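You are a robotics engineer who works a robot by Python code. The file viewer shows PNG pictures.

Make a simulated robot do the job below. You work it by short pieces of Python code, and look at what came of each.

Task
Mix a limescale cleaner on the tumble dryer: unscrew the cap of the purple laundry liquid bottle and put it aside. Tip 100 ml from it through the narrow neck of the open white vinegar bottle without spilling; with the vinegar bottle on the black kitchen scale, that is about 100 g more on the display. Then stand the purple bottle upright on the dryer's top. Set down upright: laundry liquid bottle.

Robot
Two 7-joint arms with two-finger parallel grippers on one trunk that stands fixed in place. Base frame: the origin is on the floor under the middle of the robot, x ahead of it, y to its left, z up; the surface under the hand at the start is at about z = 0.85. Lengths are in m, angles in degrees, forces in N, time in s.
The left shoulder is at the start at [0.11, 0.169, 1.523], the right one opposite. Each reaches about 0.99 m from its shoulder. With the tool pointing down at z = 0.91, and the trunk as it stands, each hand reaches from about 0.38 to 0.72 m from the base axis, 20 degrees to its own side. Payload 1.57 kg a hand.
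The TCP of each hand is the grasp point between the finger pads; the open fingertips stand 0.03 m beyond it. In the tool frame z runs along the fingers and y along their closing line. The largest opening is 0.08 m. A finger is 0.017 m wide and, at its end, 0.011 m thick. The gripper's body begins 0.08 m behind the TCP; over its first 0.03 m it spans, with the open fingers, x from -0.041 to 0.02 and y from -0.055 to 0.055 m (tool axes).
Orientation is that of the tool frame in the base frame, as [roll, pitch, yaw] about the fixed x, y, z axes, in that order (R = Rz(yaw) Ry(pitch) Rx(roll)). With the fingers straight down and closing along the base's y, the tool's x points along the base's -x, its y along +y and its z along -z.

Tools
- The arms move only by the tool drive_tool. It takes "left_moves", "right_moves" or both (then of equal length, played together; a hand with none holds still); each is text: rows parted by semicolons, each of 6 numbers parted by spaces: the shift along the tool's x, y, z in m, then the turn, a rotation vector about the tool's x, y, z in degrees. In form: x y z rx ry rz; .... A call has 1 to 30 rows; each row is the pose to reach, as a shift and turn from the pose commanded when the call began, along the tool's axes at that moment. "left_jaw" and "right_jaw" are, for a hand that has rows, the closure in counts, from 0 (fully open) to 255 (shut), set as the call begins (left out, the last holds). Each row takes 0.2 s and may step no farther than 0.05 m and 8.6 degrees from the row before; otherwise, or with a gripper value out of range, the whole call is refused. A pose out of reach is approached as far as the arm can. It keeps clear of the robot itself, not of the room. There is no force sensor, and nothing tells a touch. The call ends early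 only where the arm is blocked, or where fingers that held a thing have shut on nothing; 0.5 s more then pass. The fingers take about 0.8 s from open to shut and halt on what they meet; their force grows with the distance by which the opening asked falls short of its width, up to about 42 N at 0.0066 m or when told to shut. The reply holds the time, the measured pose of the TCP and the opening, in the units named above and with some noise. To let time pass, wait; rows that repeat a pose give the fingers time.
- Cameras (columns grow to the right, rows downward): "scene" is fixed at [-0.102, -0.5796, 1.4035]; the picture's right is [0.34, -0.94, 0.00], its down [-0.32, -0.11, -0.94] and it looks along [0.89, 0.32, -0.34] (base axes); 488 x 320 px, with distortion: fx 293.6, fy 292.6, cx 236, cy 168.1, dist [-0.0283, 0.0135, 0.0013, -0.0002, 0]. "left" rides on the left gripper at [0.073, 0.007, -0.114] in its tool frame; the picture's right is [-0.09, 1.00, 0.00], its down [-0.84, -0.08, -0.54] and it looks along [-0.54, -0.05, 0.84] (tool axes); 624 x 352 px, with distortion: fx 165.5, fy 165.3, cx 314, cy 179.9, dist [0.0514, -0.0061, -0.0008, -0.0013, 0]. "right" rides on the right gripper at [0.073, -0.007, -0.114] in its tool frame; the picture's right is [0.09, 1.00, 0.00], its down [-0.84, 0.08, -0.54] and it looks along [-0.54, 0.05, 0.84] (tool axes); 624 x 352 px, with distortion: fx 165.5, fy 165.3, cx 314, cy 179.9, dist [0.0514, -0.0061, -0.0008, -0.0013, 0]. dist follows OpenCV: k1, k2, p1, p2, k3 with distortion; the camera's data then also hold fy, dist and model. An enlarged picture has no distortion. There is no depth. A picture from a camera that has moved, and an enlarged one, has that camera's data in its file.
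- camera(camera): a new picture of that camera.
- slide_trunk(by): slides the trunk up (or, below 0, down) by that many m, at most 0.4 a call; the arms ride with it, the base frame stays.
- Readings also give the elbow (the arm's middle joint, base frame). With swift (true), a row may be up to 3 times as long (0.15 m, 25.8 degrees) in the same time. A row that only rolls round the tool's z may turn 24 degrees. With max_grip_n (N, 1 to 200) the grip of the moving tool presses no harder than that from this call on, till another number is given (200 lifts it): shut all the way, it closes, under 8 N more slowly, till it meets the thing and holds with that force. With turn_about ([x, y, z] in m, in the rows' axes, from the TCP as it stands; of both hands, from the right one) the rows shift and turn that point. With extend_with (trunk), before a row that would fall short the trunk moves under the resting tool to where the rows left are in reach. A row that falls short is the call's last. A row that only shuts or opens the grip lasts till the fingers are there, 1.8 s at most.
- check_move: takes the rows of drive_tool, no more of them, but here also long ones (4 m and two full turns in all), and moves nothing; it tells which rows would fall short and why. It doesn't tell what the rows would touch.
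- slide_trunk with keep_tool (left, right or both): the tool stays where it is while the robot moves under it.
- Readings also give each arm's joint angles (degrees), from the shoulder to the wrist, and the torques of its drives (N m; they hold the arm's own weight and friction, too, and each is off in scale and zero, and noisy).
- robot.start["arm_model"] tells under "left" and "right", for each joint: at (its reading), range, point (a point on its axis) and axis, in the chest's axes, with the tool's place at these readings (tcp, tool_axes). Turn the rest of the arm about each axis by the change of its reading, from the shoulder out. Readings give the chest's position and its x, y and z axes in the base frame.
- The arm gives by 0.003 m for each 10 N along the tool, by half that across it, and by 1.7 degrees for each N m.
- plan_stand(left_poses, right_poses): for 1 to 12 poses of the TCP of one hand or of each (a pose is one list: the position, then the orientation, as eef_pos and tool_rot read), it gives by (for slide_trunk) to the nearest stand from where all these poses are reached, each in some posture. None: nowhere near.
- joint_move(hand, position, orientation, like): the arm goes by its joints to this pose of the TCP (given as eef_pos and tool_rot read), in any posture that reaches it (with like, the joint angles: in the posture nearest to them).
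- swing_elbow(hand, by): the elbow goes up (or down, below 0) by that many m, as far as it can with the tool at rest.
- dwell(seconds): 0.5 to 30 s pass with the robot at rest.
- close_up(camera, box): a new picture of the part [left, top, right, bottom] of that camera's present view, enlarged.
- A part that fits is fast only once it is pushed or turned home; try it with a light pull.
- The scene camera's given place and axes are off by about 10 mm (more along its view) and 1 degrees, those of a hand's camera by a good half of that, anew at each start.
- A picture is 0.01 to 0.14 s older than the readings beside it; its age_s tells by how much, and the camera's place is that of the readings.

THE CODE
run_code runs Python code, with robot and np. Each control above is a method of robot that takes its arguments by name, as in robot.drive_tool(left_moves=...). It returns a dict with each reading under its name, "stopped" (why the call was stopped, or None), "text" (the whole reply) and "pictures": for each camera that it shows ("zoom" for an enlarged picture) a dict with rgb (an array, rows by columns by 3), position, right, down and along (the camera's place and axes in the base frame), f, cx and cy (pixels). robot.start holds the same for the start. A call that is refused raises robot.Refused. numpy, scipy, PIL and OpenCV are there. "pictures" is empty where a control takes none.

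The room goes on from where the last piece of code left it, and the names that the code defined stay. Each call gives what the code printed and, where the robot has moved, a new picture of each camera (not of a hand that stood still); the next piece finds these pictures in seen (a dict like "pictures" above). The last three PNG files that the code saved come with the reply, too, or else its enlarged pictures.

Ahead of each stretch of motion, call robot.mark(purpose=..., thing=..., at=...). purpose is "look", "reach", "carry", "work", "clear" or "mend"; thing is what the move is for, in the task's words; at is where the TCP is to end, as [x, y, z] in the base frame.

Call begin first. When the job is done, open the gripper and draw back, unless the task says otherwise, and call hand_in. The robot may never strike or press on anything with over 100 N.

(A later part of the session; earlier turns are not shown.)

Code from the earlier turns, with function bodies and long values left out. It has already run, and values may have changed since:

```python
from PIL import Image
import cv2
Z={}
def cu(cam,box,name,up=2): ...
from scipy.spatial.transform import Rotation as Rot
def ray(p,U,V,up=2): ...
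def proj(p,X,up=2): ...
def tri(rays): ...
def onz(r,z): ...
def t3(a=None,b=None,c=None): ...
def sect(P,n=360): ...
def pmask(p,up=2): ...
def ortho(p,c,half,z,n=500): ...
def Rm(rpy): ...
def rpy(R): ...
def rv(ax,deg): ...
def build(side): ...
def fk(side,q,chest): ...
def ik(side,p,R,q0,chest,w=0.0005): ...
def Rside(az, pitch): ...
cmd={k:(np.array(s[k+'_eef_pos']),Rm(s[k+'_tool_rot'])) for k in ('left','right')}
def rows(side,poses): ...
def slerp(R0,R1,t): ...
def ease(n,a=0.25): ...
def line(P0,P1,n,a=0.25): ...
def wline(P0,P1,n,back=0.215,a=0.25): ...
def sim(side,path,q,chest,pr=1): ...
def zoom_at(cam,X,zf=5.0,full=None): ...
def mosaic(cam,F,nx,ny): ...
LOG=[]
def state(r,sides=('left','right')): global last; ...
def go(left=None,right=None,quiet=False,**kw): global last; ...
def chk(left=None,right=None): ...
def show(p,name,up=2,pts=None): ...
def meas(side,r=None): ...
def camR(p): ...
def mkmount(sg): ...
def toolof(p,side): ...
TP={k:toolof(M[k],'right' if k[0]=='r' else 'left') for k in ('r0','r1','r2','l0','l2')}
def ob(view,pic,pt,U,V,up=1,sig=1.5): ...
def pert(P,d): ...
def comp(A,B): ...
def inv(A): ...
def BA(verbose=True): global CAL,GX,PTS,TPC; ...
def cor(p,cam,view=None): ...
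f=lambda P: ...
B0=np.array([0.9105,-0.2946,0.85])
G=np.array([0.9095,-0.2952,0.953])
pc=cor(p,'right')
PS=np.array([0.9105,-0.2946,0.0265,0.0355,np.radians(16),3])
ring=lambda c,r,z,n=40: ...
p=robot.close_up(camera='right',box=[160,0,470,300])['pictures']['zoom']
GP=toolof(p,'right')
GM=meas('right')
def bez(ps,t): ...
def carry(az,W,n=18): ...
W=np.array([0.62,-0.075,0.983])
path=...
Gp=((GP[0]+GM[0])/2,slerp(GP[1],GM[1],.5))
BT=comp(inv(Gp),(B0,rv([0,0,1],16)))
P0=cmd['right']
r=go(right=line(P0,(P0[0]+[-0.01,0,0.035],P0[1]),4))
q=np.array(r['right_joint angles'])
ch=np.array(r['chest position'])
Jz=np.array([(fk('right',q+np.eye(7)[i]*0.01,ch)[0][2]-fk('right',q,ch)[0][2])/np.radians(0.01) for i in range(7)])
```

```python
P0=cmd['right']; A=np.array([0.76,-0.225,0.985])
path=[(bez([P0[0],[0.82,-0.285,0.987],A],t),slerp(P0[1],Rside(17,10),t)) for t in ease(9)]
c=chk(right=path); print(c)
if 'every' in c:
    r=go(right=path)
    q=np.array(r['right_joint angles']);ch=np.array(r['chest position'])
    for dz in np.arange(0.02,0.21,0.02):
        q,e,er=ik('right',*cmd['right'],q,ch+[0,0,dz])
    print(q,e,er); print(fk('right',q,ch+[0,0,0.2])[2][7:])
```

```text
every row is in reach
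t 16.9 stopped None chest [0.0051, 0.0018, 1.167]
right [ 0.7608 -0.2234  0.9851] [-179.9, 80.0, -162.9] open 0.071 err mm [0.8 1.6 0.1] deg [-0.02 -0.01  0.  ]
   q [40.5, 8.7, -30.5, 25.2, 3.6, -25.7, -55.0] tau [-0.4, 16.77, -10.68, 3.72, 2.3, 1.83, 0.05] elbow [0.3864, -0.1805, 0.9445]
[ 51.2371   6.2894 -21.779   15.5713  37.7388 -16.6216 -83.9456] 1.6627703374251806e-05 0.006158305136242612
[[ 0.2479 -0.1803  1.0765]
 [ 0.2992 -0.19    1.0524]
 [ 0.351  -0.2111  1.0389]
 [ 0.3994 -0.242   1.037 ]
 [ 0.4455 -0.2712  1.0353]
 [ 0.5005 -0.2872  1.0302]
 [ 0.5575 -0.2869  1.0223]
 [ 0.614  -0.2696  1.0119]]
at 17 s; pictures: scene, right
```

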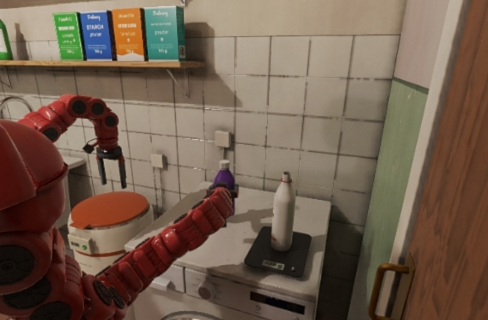

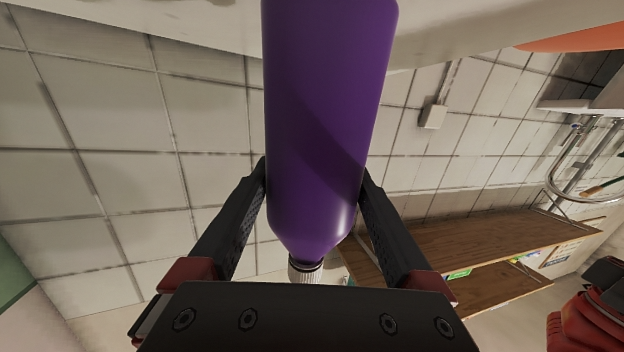

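```python
r=robot.slide_trunk(by=0.18,keep_tool='right')
cmd['left']=(cmd['left'][0]+[0,0,0.18],cmd['left'][1])
state(r); print(r['text'][-400:])
def Rdown(yaw): return rv([0,0,1],yaw)@np.diag([-1.,1,-1])
CAPH=0.2014
def cap_of(P): return comp(comp(P,BT),(np.array([0,0,CAPH]),np.eye(3)))[0]
W=np.array([0.625,-0.08,0.983]); RW=Rside(25,10)
c=cap_of((W,RW)); print(c, comp((W,RW),BT)[1][:,2])
n=24
pr=line(cmd['right'],(W,RW),14); pr+= [pr[-1]]*(n-14)
for yaw in (-130,-150,-165):
    L0=cmd['left'][0]; L1=c+[0,0,0.055]
    pl=[(bez([L0,[0.63,0.03,1.16],L1],t),Rdown(yaw*u)) for t,u in zip(ease(n),ease(n,0.12))]
    print(yaw,chk(left=pl,right=pr))
    sim('left',pl,r['left_joint angles'],np.array(r['chest position']),8)
q,pp=sim('right',pr,r['right_joint angles'],np.array(r['chest position']),8); print(pp[-1][7:])
```

```text
t 20.1 stopped None chest [0.0049, -0.0006, 1.3455]
left [0.6552 0.1711 1.1793] [179.9, -0.1, -180.0] open 0.0797 err mm [ 0.3  2.1 -0.6] deg [-0.   0.1 -0. ]
   q [47.1, 37.6, -28.9, 4.5, 21.8, -39.5, 19.4] tau [0.06, 9.45, 3.46, 2.35, 0.12, -0.08, -0.06] elbow [0.4726, 0.2298, 1.3993]
right [ 0.7605 -0.2231  0.9847] [-179.8, 79.8, -162.8] open 0.071 err mm [ 0.5  1.9 -0.3] deg [-0.09  0.18  0.  ]
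   q [49.9, 5.5, -23.5, 17.8, 30.7, -18.1, -78.9] tau [-0.28, 14.9, -14.76, 4.55, 2.02, 0.97, 0.12] elbow [0.3528, -0.2006, 1.0301]
47]
right_tool_rot: [-179.8, 79.8, -162.8]
right_opening: 0.071
right_joint angles: [49.9, 5.5, -23.5, 17.8, 30.7, -18.1, -78.9]
right_joint torques: [-0.28, 14.9, -14.76, 4.55, 2.02, 0.97, 0.12]
right_elbow: [0.3528, -0.2006, 1.0301]
trunk travel left (down, up): [-0.747, 0.143]
chest position: [0.0049, -0.0006, 1.3455]
chest axes: [[1.0, 0.0, -0.0034], [0.0, 1.0, 0.0001], [0.0034, -0.0001, 1.0]]
[ 0.6266 -0.079   1.0798] [-0.0037  0.0042  1.    ]
-130 every row is in reach
1 [0.655 0.168 1.18 ] [ 48.  37. -29.   5.  21. -39.  18.] 0.0049 1.4 elbow [0.47  0.235 1.391] low [0.17  0.236 1.284]
9 [0.641 0.08  1.166] [ 40.  37. -31.   5.  21. -39. -17.] 0.0 0.0 elbow [0.473 0.175 1.387] low [0.179 0.227 1.284]
17 [ 0.629 -0.029  1.146] [ 24.  36. -28.   4.  17. -38. -58.] 0.0 0.0 elbow [0.477 0.091 1.376] low [0.191 0.204 1.282]
24 [ 0.627 -0.079  1.135] [ 12.  35. -24.   3.  13. -37. -90.] 0.0 0.0 elbow [0.478 0.047 1.37 ] low [0.196 0.187 1.28 ]
-150 every row is in reach
1 [0.655 0.168 1.18 ] [ 48.  37. -29.   5.  21. -39.  18.] 0.0049 1.4 elbow [0.47  0.235 1.391] low [0.17  0.236 1.284]
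9 [0.641 0.08  1.166] [ 40.  37. -31.   5.  21. -39. -24.] 0.0 0.0 elbow [0.473 0.175 1.387] low [0.179 0.227 1.284]
17 [ 0.629 -0.029  1.146] [ 24.  36. -28.   4.  16. -38. -72.] 0.0 0.0 elbow [0.477 0.091 1.375] low [0.191 0.204 1.282]
24 [ 0.627 -0.079  1.135] [  12.   35.  -24.    3.   13.  -37. -110.] 0.0 0.0 elbow [0.478 0.047 1.37 ] low [0.196 0.187 1.28 ]
-165 every row is in reach
1 [0.655 0.168 1.18 ] [ 48.  37. -29.   5.  21. -39.  18.] 0.0049 1.4 elbow [0.47  0.235 1.391] low [0.17  0.236 1.284]
9 [0.641 0.08  1.166] [ 40.  37. -31.   5.  21. -39. -30.] 0.0 0.0 elbow [0.473 0.175 1.387] low [0.179 0.227 1.284]
17 [ 0.629 -0.029  1.146] [ 24.  36. -28.   4.  16. -38. -83.] 0.0 0.0 elbow [0.477 0.091 1.375] low [0.191 0.204 1.282]
24 [ 0.627 -0.079  1.135] [  12.   35.  -24.    3.   13.  -37. -125.] 0.0 0.0 elbow [0.478 0.047 1.37 ] low [0.196 0.187 1.28 ]
1 [ 0.758 -0.223  0.985] [ 50.   6. -23.  17.  32. -18. -80.] 0.0 0.0 elbow [ 0.352 -0.203  1.026] low [ 0.612 -0.268  1.012]
9 [ 0.667 -0.125  0.984] [ 33.  -1. -26.  26.  25. -23. -80.] 0.0 0.0 elbow [ 0.281 -0.106  1.016] low [ 0.526 -0.183  1.01 ]
17 [ 0.625 -0.08   0.983] [ 23.  -4. -27.  29.  25. -23. -81.] 0.0 0.0 elbow [ 0.241 -0.074  1.016] low [ 0.487 -0.144  1.01 ]
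24 [ 0.625 -0.08   0.983] [ 23.  -4. -27.  29.  25. -23. -81.] 0.0 0.0 elbow [ 0.241 -0.074  1.016] low [ 0.487 -0.144  1.01 ]
[[ 0.1383 -0.0595  1.0562]
 [ 0.1887 -0.0542  1.0291]
 [ 0.2413 -0.0738  1.0165]
 [ 0.2827 -0.1134  1.0215]
 [ 0.3222 -0.1508  1.0262]
 [ 0.3759 -0.1713  1.0259]
 [ 0.4331 -0.1695  1.0203]
 [ 0.4866 -0.1445  1.0099]]
at 20 s; pictures: scene, left
```

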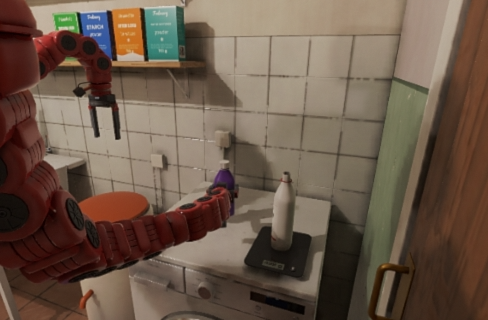

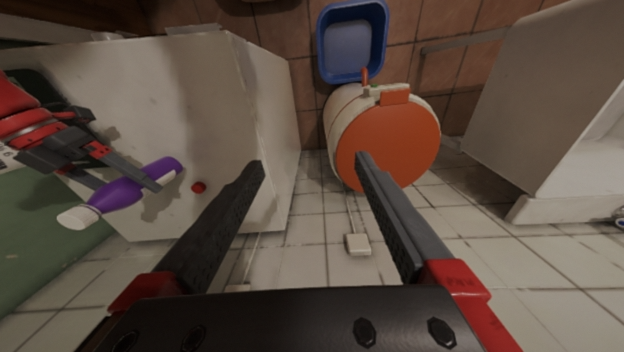

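```python
W=np.array([0.63,-0.08,0.983]); RW=Rside(30,10)
c=cap_of((W,RW)); n=28
pr=line(cmd['right'],(W,RW),16); pr+= [pr[-1]]*(n-16)
L0=cmd['left'][0]; L1=c+[0,0,0.052]; YAW=-198
pl=[(bez([L0,[0.63,0.03,1.155],L1],t),Rdown(YAW*u)) for t,u in zip(ease(n),ease(n,0.12))]
k=chk(left=pl,right=pr); print(k)
if 'every' in k:
    robot.mark(purpose='reach',thing='cap of the purple laundry liquid bottle',at=[float(v) for v in c+[0,0,0.013]])
    r=go(left=pl,right=pr); print([l for l in r['text'].split('\n') if 'allow' in l])
    c=cap_of(meas('right'))
    Z['l6']=zoom_at('left',c-[0,0,0.01],3); Z['s6']=zoom_at('scene',c+[0,0,0.0],6)
    Z['r6cap']=robot.close_up(camera='right',box=[252,235,356,293])['pictures']['zoom']
    show(cor(Z['l6'],'left'),'a',pts=ring(c,0.0172,c[2])); show(cor(Z['s6'],'scene'),'b',pts=ring(c,0.0172,c[2])); print(c)
```

```text
left hand would fall short: row 25, 26, 27, 28 (row 25: joint 2, 7 at its end (1 is at the shoulder); short by 0.001 m and 38.0 degrees; another posture of the arm reaches the last pose; with extend_with the robot looks for a place from which the rows are in reach)
at 20 s; pictures: scene
```

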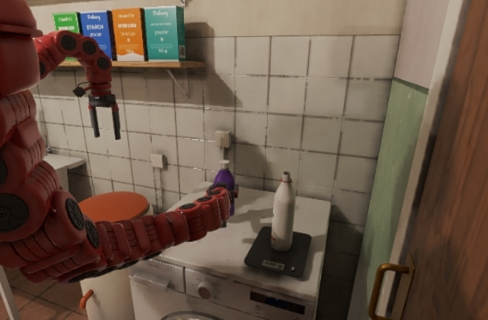

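```python
def rows(side,poses):
    p0,R0=cmd[side]; out=[]; prev=np.zeros(3)
    for p,R in poses:
        d=R0.T@(np.array(p)-p0); w=Rot.from_matrix(R0.T@R).as_rotvec(degrees=True)
        a=np.linalg.norm(w)
        if a>1e-6: w=min([w+k*360*w/a for k in (-1,0,1)],key=lambda x:np.linalg.norm(x-prev))
        prev=w
        out.append(' '.join('%.5f'%v for v in d)+' '+' '.join('%.4f'%v for v in w))
    return '; '.join(out)
k=chk(left=pl,right=pr); print(k)
if 'every' in k:
    robot.mark(purpose='reach',thing='cap of the purple laundry liquid bottle',at=[float(v) for v in c+[0,0,0.013]])
    r=go(left=pl,right=pr); print([l for l in r['text'].split('\n') if 'allow' in l])
    c=cap_of(meas('right'))
    Z['l6']=zoom_at('left',c-[0,0,0.01],3); Z['s6']=zoom_at('scene',c+[0,0,0.0],6)
    Z['r6cap']=robot.close_up(camera='right',box=[252,235,356,293])['pictures']['zoom']
    show(cor(Z['l6'],'left'),'a',pts=ring(c,0.0172,c[2])); show(cor(Z['s6'],'scene'),'b',pts=ring(c,0.0172,c[2])); print(c)
```

```text
every row is in reach
t 27.0 stopped None chest [0.0039, -0.0016, 1.3471]
left [ 0.63   -0.0786  1.1342] [-180.0, -0.1, -17.9] open 0.0797 err mm [-1.5  0.3  2.4] deg [-0.03 -0.1   0.1 ]
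   q [12.3, 35.4, -24.5, 2.8, 13.0, -37.1, -157.4] tau [-0.03, 11.5, 1.66, 3.47, 0.01, -0.19, -0.08] elbow [0.4765, 0.0472, 1.3702]
right [ 0.6311 -0.0787  0.9849] [179.3, 80.3, -150.6] open 0.071 err mm [1.1 1.3 1.9] deg [ 0.25 -0.2   0.09]
   q [29.2, -3.4, -28.4, 28.3, 24.1, -26.4, -85.2] tau [-0.47, 11.93, -9.9, 2.59, 2.69, 0.65, 0.09] elbow [0.2578, -0.0796, 1.0273]
["left joints allow a turn about the tool's z of: [10.0, -330.0]", "right joints allow a turn about the tool's z of: [260.0, -250.0]"]
[ 0.6323 -0.078   1.0817]
at 27 s; pictures: scene, right, left, a.png, b.png
```

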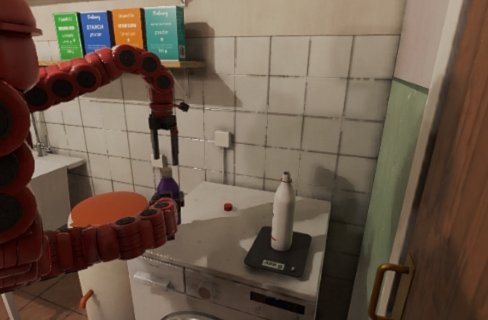

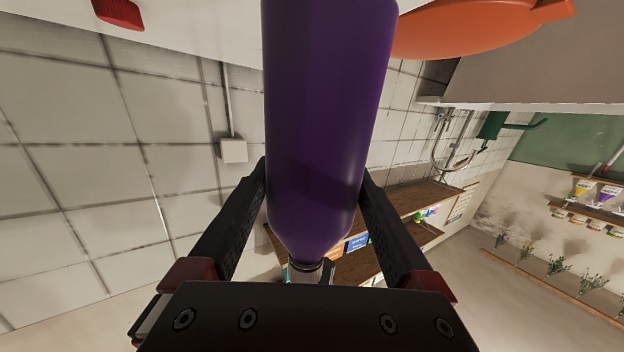

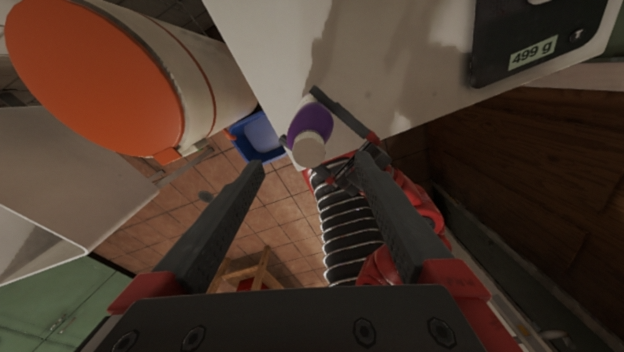

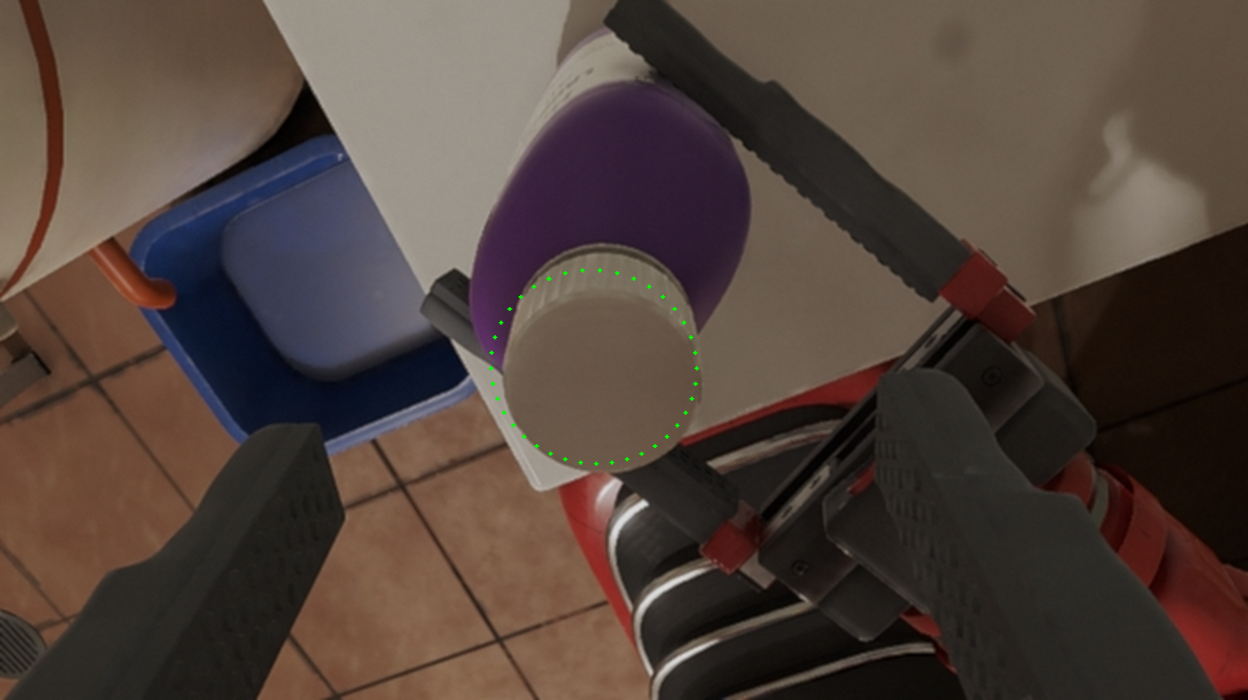

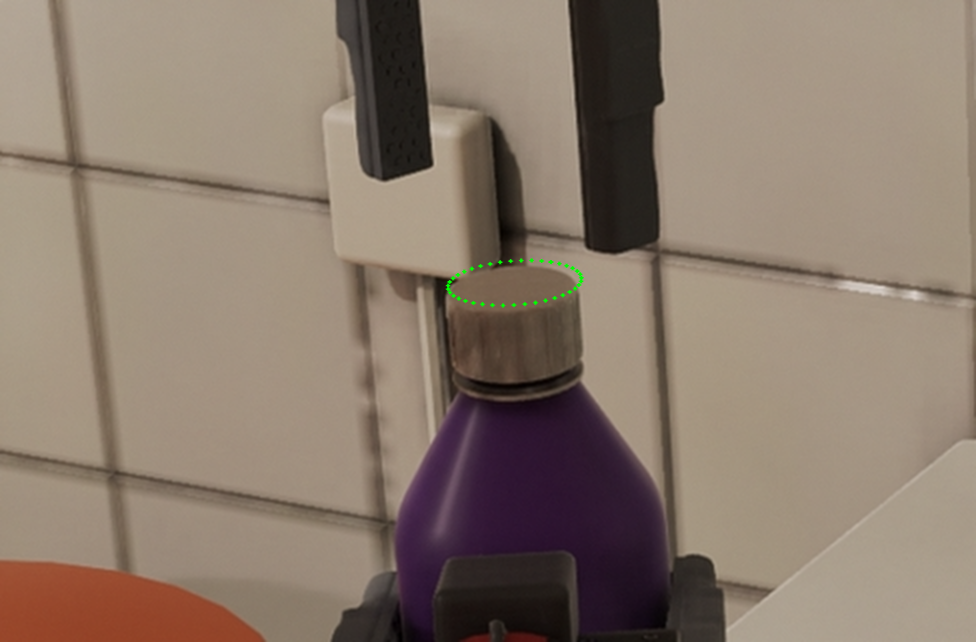

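```python
def addview(name,side,pic):
    a=toolof(pic,side); b=meas(side); TP[name]=((a[0]+b[0])/2,slerp(a[1],b[1],.5)); print(name,a[0],b[0])
addview('l6','left',Z['l6']); addview('r6','right',Z['r6cap'])
D=np.array([PTS['d%d'%i] for i in (1,2,3,4)])
Z['l6d']=zoom_at('left',D.mean(0),4); show(cor(Z['l6d'],'left'),'a',pts=D)
Z['l6g']=zoom_at('left',PTS['green'],4); show(cor(Z['l6g'],'left'),'b',pts=PTS['green'])
Image.fromarray(np.vstack([Z['r4cap']['rgb'],Z['r6cap']['rgb']])).save('c.png')
```

```text
l6 [ 0.6289 -0.0788  1.1347] [ 0.63   -0.0786  1.1342]
r6 [ 0.6305 -0.0782  0.9842] [ 0.6311 -0.0787  0.9849]
at 27 s; pictures: a.png, b.png, c.png
```

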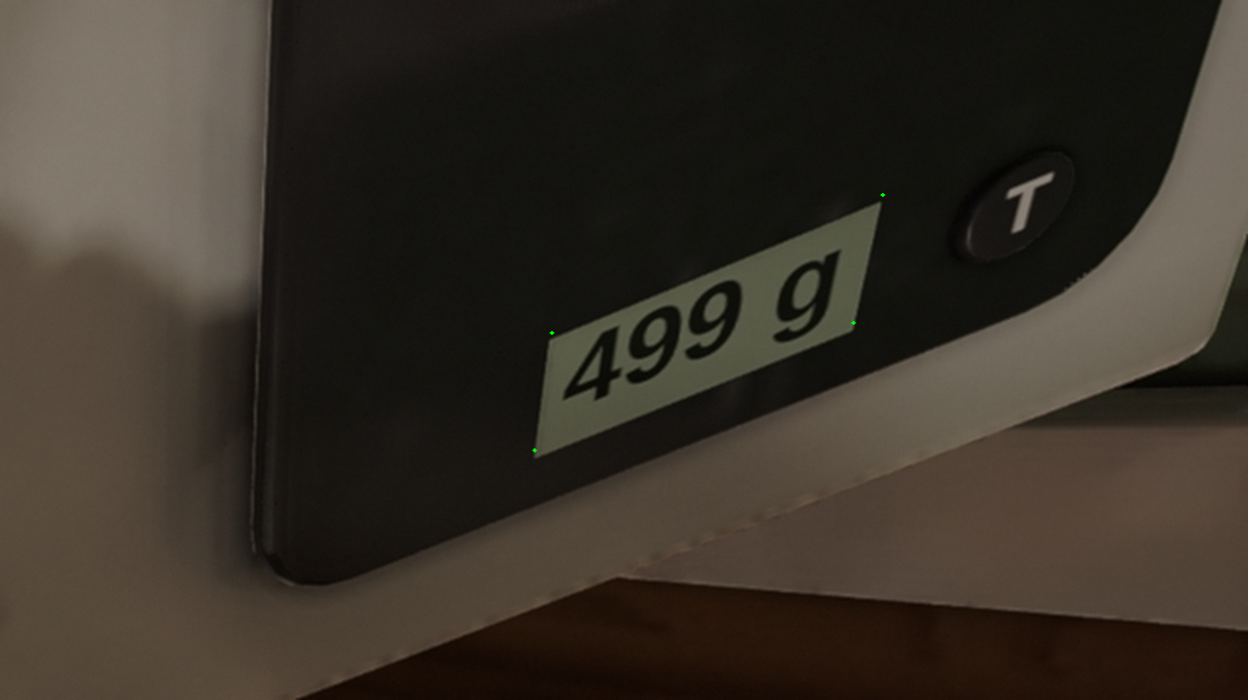

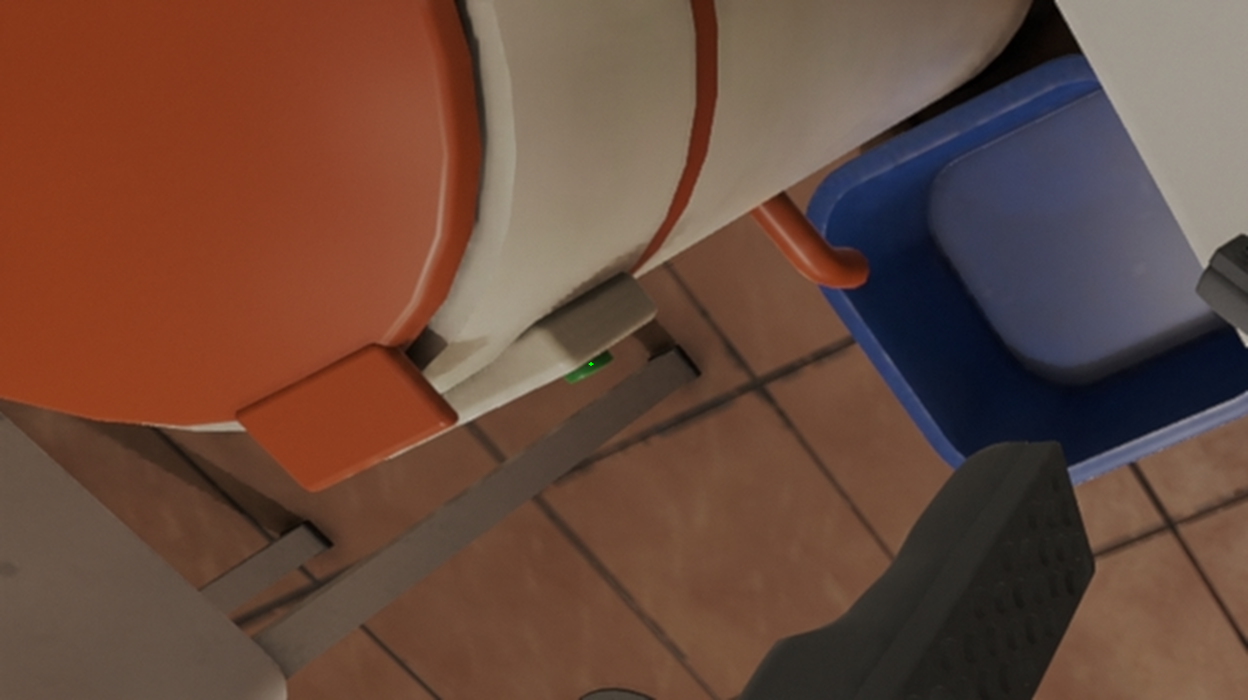

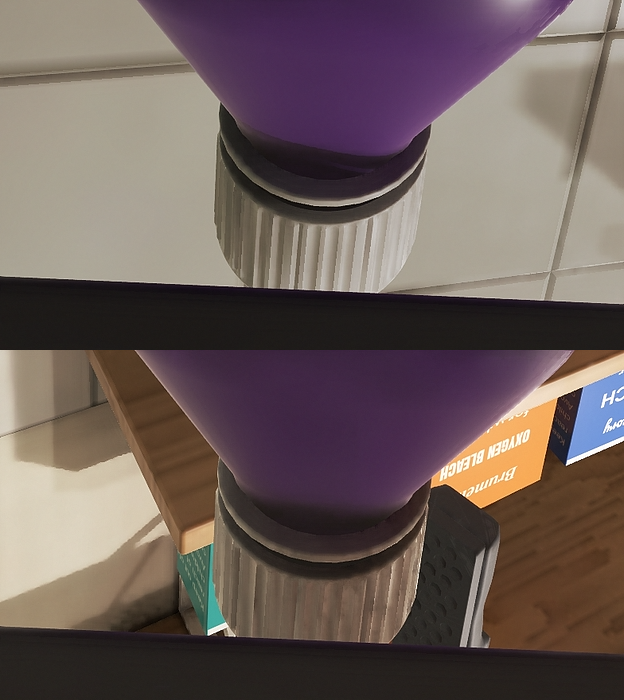

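```python
for n,uv in zip(('d1','d2','d3','d4'),((550,339),(882,201),(853,329),(533,458))): ob('l6',Z['l6d'],n,*uv,2,2)
ob('l6',Z['l6g'],'green',591,370,2,5); ob('l6',Z['l6g'],'sinkspot',8,570,2,4)
ob('l6',Z['l6'],'cap6',602,378,2,2.5); ob('s',Z['s6'],'cap6',513,287,2,2.5)
for (sx,sy),uv in {(-1,-1):(385,180),(1,-1):(433,167),(-1,1):(586,248)}.items(): ob('s',Z['s6'],('tip','l6',sx,sy),*uv,2,2.5)
BA()
print('cap in left tool',comp(inv(TPC['l6']),(PTS['cap6'],np.eye(3)))[0], PTS['cap6']-TPC['l6'][0], cap_of(TP['r6']))
```

```text
rms 0.40793701505846125
   r0 ('tip', 'r0', -1, 1) [-0.0964 -2.5021]
scene [ 6.1 -0.2 -7.9] [-0.56 -0.5  -0.8 ]
right [ 0.1 -4.9  5.2] [-0.13  0.29 -0.06]
left [ 6.1 -0.6 12.6] [ 0.62 -0.46 -0.09]
r0 [ 0.1  0.1 -0.4] [-0.01  0.    0.01]
r1 [-0.2  0.1 -0. ] [-0.   -0.01 -0.01]
r2 [ 0.1 -0.1  0. ] [0.   0.   0.01]
l0 [-0.1  0.3  0.3] [-0.05 -0.01  0.02]
l2 [ 0.1 -0.2 -0.2] [ 0.01  0.01 -0.  ]
l6 [0.2 0.2 0.3] [-0.01  0.01 -0.01]
r6 [ 0. -0.  0.] [0. 0. 0.]
[ 1.1009 -0.5799  1.5002  0.1504  0.1501 -0.0011  0.0078  0.041   0.0297  0.019   0.0185  0.0337 -0.0895]
cap [ 0.91   -0.2946  1.0513] [1.2 0.8 0.9]
cap6 [ 0.6312 -0.0787  1.0809] [0.6 0.6 0.9]
d1 [ 0.576  -0.4226  0.8689] [0.8 0.9 1. ]
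d2 [ 0.5759 -0.4825  0.8689] [0.9 1.  1. ]
d3 [ 0.552  -0.4829  0.8685] [0.9 1.  1. ]
d4 [ 0.552  -0.4225  0.8684] [0.8 0.9 1. ]
green [0.6371 0.3649 0.662 ] [1.1 1.9 2.8]
red [ 0.8495 -0.2     0.8696] [0.9 0.7 0.7]
sinkspot [0.6684 0.8244 0.5868] [1.6 6.5 5.6]
star [ 0.6701 -0.4206  0.9509] [1.1 2.4 2.5]
vin [ 0.67   -0.4524  1.1064] [0.8 1.  0.8]
cap in left tool [ 0.0013 -0.0007  0.0532] [ 0.0016  0.0002 -0.0532] [ 0.632  -0.0778  1.0814]
at 27 s; pictures: none, as the robot has not moved
```

```python
P0=cmd['left']
r=go(left=line(P0,(P0[0]+[0.001,0.0002,-0.040],P0[1]),5),left_jaw=80)
r=go(left=[cmd['left']],left_jaw=255,quiet=True); state(r)
c=PTS['cap6']
Z['s7']=zoom_at('scene',c,6); show(Z['s7'],'a')
Z['r7cap']=robot.close_up(camera='right',box=[252,235,356,293])['pictures']['zoom']
Image.fromarray(np.vstack([Z['r6cap']['rgb'],Z['r7cap']['rgb']])).save('c.png')
Z['l7']=zoom_at('left',c-[0,0,0.01],3); show(cor(Z['l7'],'left'),'b',pts=ring(meas('left')[0],0.0168,c[2]))
```

```text
t 28.7 stopped None chest [0.0039, -0.0016, 1.3471]
left [ 0.6289 -0.0787  1.094 ] [-180.0, 0.0, -17.9] open 0.0552 err mm [-3.6 -0.   2.2] deg [ 0.  -0.   0.1]
   q [14.3, 34.6, -26.3, 1.7, 11.2, -34.9, -157.5] tau [0.13, 11.59, 2.32, 2.75, 0.03, -0.02, -0.05] elbow [0.4773, 0.0485, 1.3496]
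t 29.2 stopped None chest [0.004, -0.0016, 1.3471]
left [ 0.6311 -0.079   1.0928] [-180.0, 0.0, -17.7] open 0.0326 err mm [-1.4 -0.3  1. ] deg [ 0.  -0.   0.3]
   q [13.9, 34.6, -26.0, 1.6, 11.2, -34.9, -157.7] tau [-0.03, 10.89, 1.99, 2.78, -0.04, 0.37, -0.09] elbow [0.4781, 0.0473, 1.349]
right [ 0.6311 -0.0785  0.9849] [179.1, 80.2, -150.9] open 0.071 err mm [1.1 1.5 1.9] deg [ 0.23 -0.1  -0.01]
   q [29.1, -3.4, -28.4, 28.3, 24.1, -26.4, -85.1] tau [-0.61, 11.95, -10.3, 2.53, 2.75, 0.43, 0.09] elbow [0.2578, -0.0796, 1.0273]
at 29 s; pictures: scene, left, a.png, c.png, b.png
```

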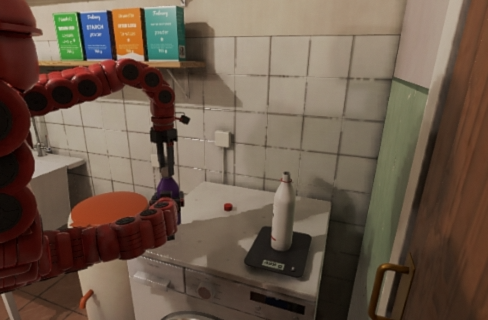

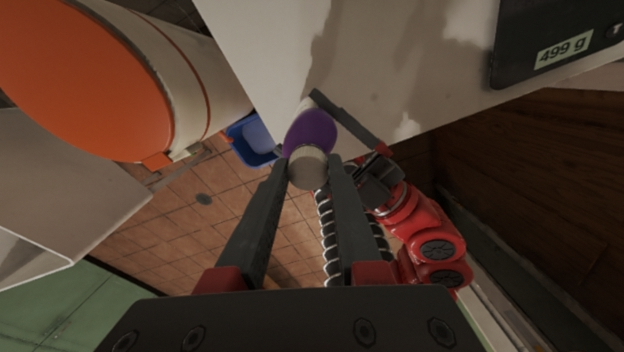

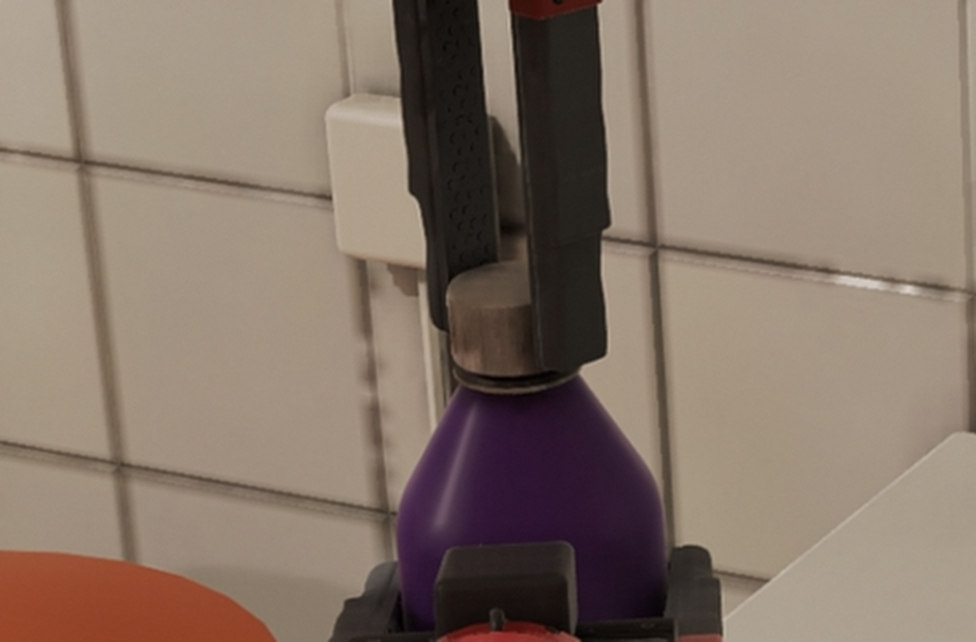

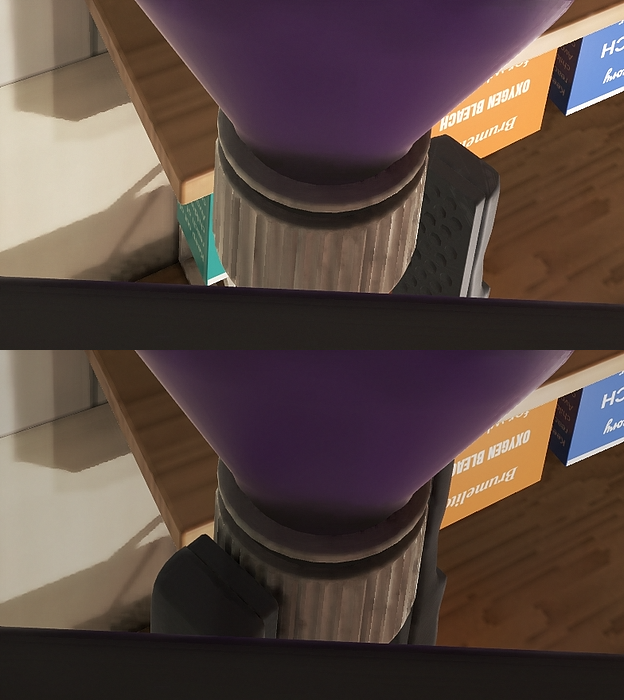

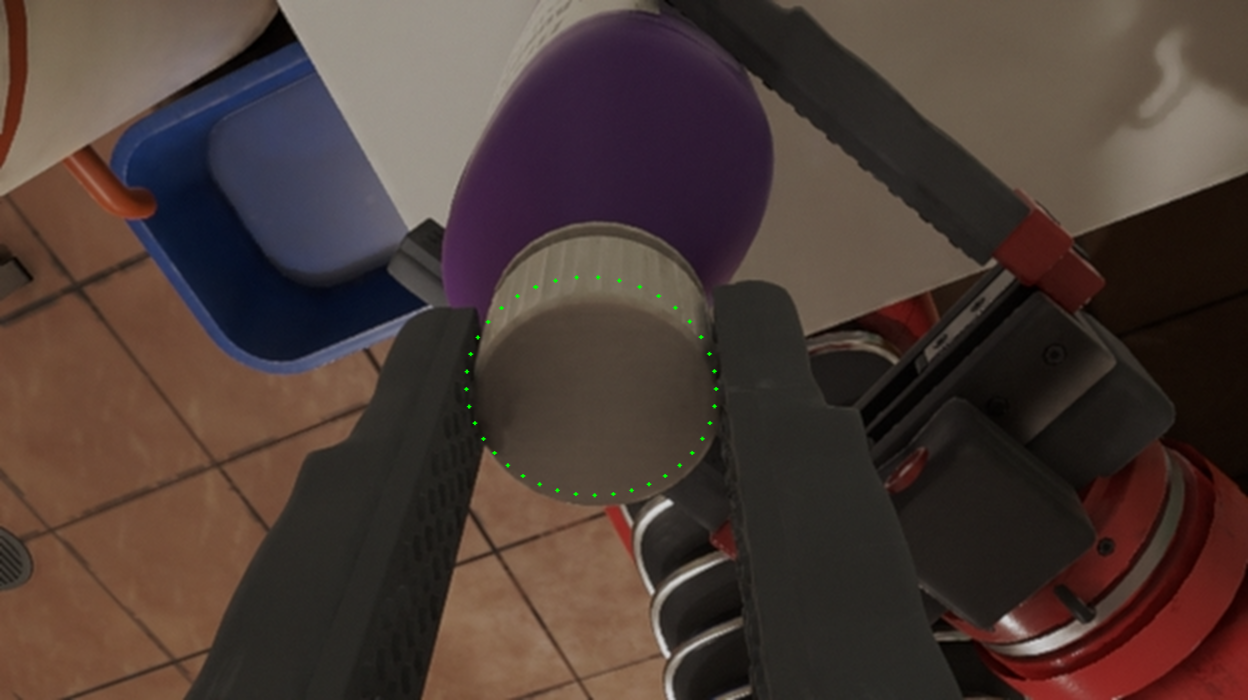

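```python
Lp=cmd['left'][0].copy()
robot.mark(purpose='work',thing='cap of the purple laundry liquid bottle',at=[float(v) for v in Lp+[0,0,0.003]])
def turnpose(a): return (Lp+[0,0,0.003*a/360],Rdown(YAW+a))
r=go(left=[turnpose(a) for a in (4,11,20,31,43,54,60)],quiet=True); state(r)
def capcheck(tag):
    Z['s'+tag]=zoom_at('scene',PTS['cap6'],6); show(Z['s'+tag],'a')
    Z['r%scap'%tag]=robot.close_up(camera='right',box=[252,235,356,293])['pictures']['zoom']
    Image.fromarray(np.vstack([Z['r6cap']['rgb'],Z['r%scap'%tag]['rgb']])).save('c.png')
    Z['l'+tag]=robot.close_up(camera='left',box=[208,105,416,222])['pictures']['zoom']; show(Z['l'+tag],'b')
capcheck('8')
```

```text
t 31.1 stopped None chest [0.0041, -0.0017, 1.3471]
left [ 0.6316 -0.0789  1.0937] [179.6, 0.1, 41.9] open 0.0326 err mm [-0.9 -0.2  1.4] deg [-0.36 -0.19 -0.1 ]
   q [14.5, 34.1, -26.3, 2.3, 10.1, -35.3, -97.7] tau [0.17, 10.7, 1.24, 2.59, 0.36, 0.21, 0.0] elbow [0.4757, 0.0517, 1.3449]
right [ 0.6312 -0.0789  0.9846] [174.5, 79.8, -155.4] open 0.071 err mm [1.2 1.1 1.6] deg [0.77 0.62 0.01]
   q [29.3, -3.3, -28.6, 28.3, 23.3, -26.5, -84.3] tau [-1.47, 11.57, -9.85, 1.06, 2.88, -0.14, -0.54] elbow [0.2588, -0.0786, 1.027]
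at 31 s; pictures: scene, right, left, a.png, c.png, b.png
```

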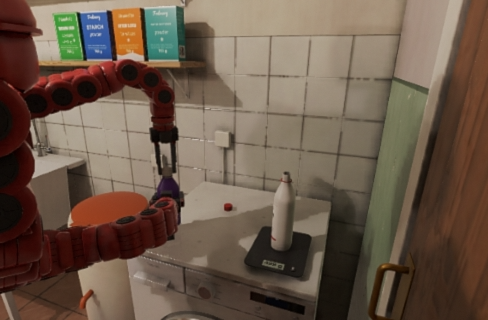

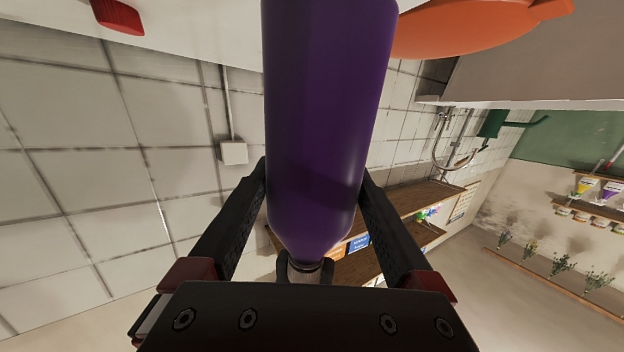

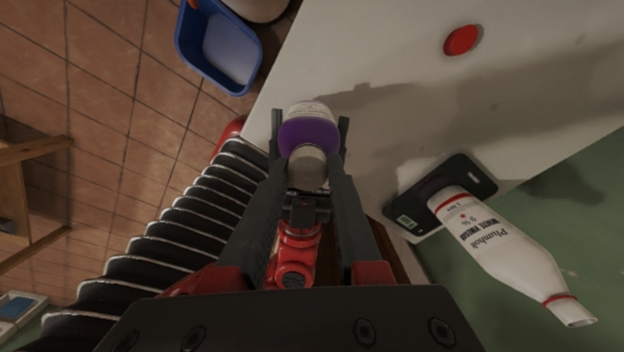

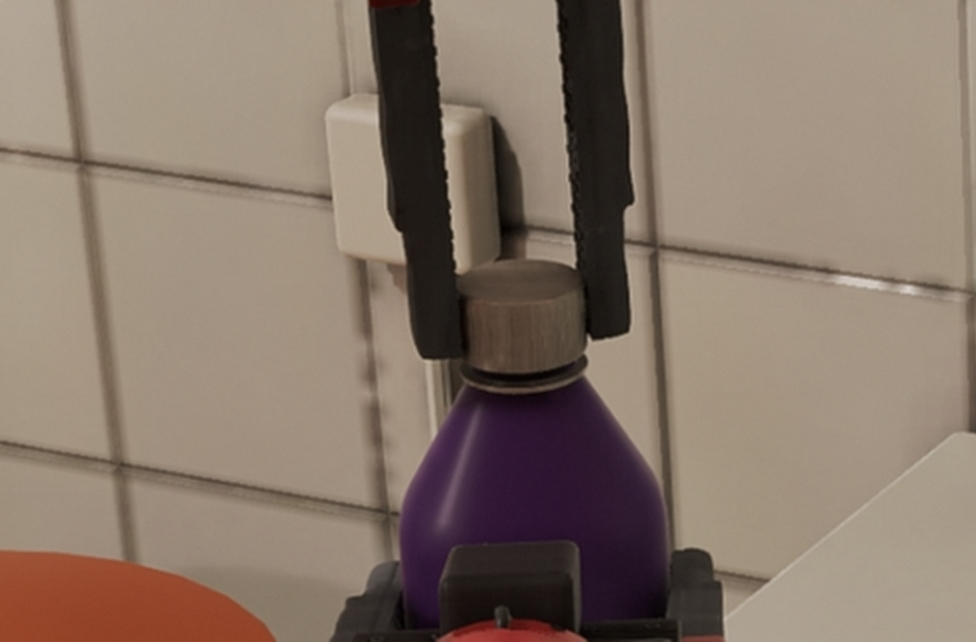

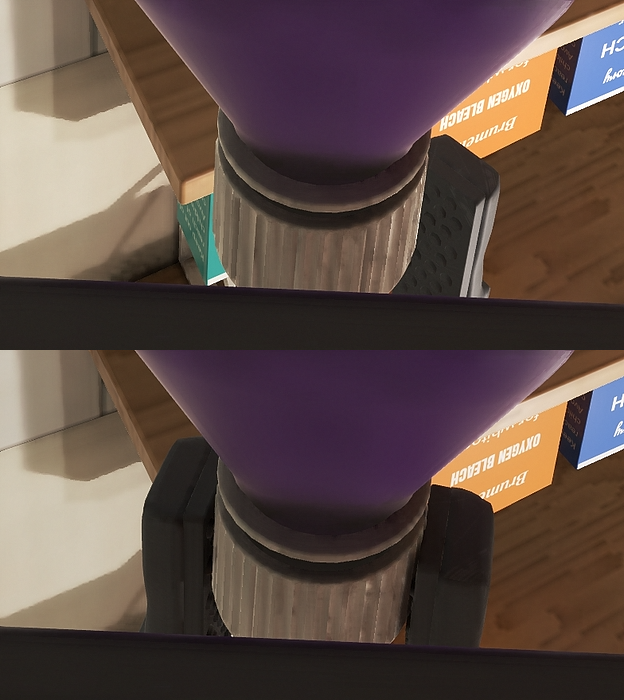

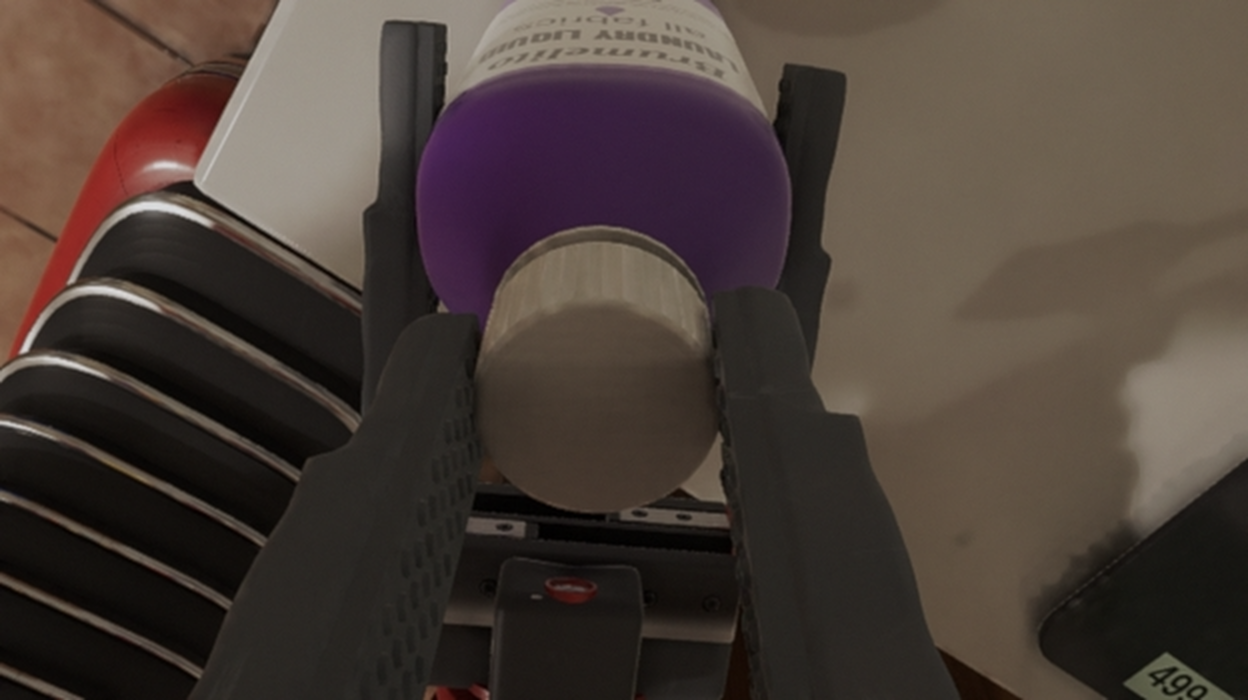

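```python
def toolcam(p,side):
    c,R=CAL[side]; q=dict(p); q.update(position=c,right=R[:,0],down=R[:,1],along=R[:,2]); return q
tc=toolcam(Z['l8'],'left')
for z in (0.010,0.011,0.012,0.013): print(z,onz(ray(tc,599,408),z),np.linalg.norm(onz(ray(tc,477,400),z)-onz(ray(tc,721,400),z)))
def force(side,ra,rb,pt):
    q=np.array(rb[side+'_joint angles']);ch=np.array(rb['chest position']); p,R,_=fk(side,q,ch); loc=R.T@(pt-p)
    J=[]
    for i in range(7):
        p2,R2,_=fk(side,q+np.eye(7)[i]*0.01,ch); J.append((p2+R2@loc-pt)/np.radians(0.01))
    w=1/np.array([.3,.3,.3,.3,.1,.15,.05]); dt=np.array(rb[side+'_joint torques'])-np.array(ra[side+'_joint torques'])
    return -np.linalg.lstsq(np.array(J)*w[:,None],dt*w,rcond=None)[0]
FREE=LOG[-3]
for sd in ('left','right'): print(sd,force(sd,FREE,LOG[-2],PTS['cap6']),force(sd,FREE,LOG[-1],PTS['cap6']))
Image.fromarray(cv2.resize(np.hstack([Z[k]['rgb'][160:270,280:370] for k in ('r6cap','r7cap','r8cap')]),None,fx=5,fy=5,interpolation=cv2.INTER_CUBIC)).save('a.png')
tr=toolcam(Z['r8cap'],'right')
for h in (0.182,0.183): print(proj(tr,comp(BT,(np.array([-0.017,0,h]),np.eye(3)))[0],1))
```

```text
0.01 [0.0017 0.0007 0.01  ] 0.03177519620472415
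0.011 [0.0011 0.0006 0.011 ] 0.03205613670746879
0.012 [0.0005 0.0005 0.012 ] 0.032337077210213436
0.013 [-0.      0.0004  0.013 ] 0.03261801771295808
left [-0.4394  0.4513  0.67  ] [0.3307 0.8833 0.4926]
right [-0.0463 -0.256  -0.2884] [ 1.4203 -1.3634 -0.574 ]
[[306.868  228.3801]]
[[306.4267 233.1915]]
at 31 s; pictures: a.png
```

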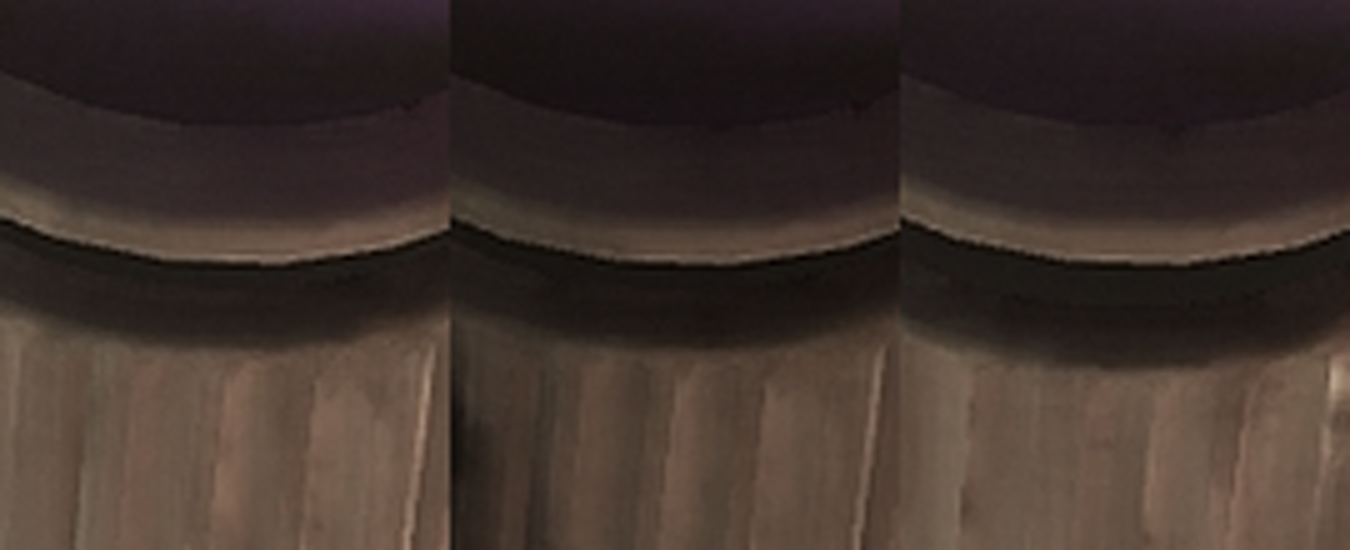

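```python
def turnpose(a): return (Lp+[-0.0005,0,0.004*a/360],Rdown(YAW+a))
path=[turnpose(60+264*t) for t in ease(20,0.15)]
print(chk(left=path))
try:
    r=go(left=path,quiet=True); state(r); capcheck('9')
    for sd in ('left','right'): print(sd,force(sd,FREE,LOG[-1],PTS['cap6']))
except robot.Refused as e: print(e)
```

```text
every row is in reach
t 35.6 stopped None chest [0.0039, 0.0003, 1.3482]
left [ 0.6314 -0.0786  1.0971] [-179.9, 0.0, -54.0] open 0.0326 err mm [-0.6  0.1  1.7] deg [ 0.06 -0.08  0.  ]
   q [13.8, 34.4, -25.9, 2.0, 10.6, -35.3, 166.4] tau [-0.37, 10.93, 0.51, 2.83, 0.68, -0.11, 0.01] elbow [0.481, 0.0459, 1.3509]
right [ 0.6307 -0.0787  0.9852] [178.7, 80.7, -151.3] open 0.071 err mm [0.7 1.3 2.2] deg [ 0.53 -0.5  -0.02]
   q [29.4, -3.4, -28.3, 28.2, 24.8, -26.3, -85.3] tau [-0.93, 11.69, -9.45, 1.1, 2.68, 0.22, -0.04] elbow [0.2568, -0.0813, 1.0264]
left [ 1.369   1.278  -0.1989]
right [-0.6436 -0.9315  0.1316]
at 36 s; pictures: scene, right, left, a.png, c.png, b.png
```

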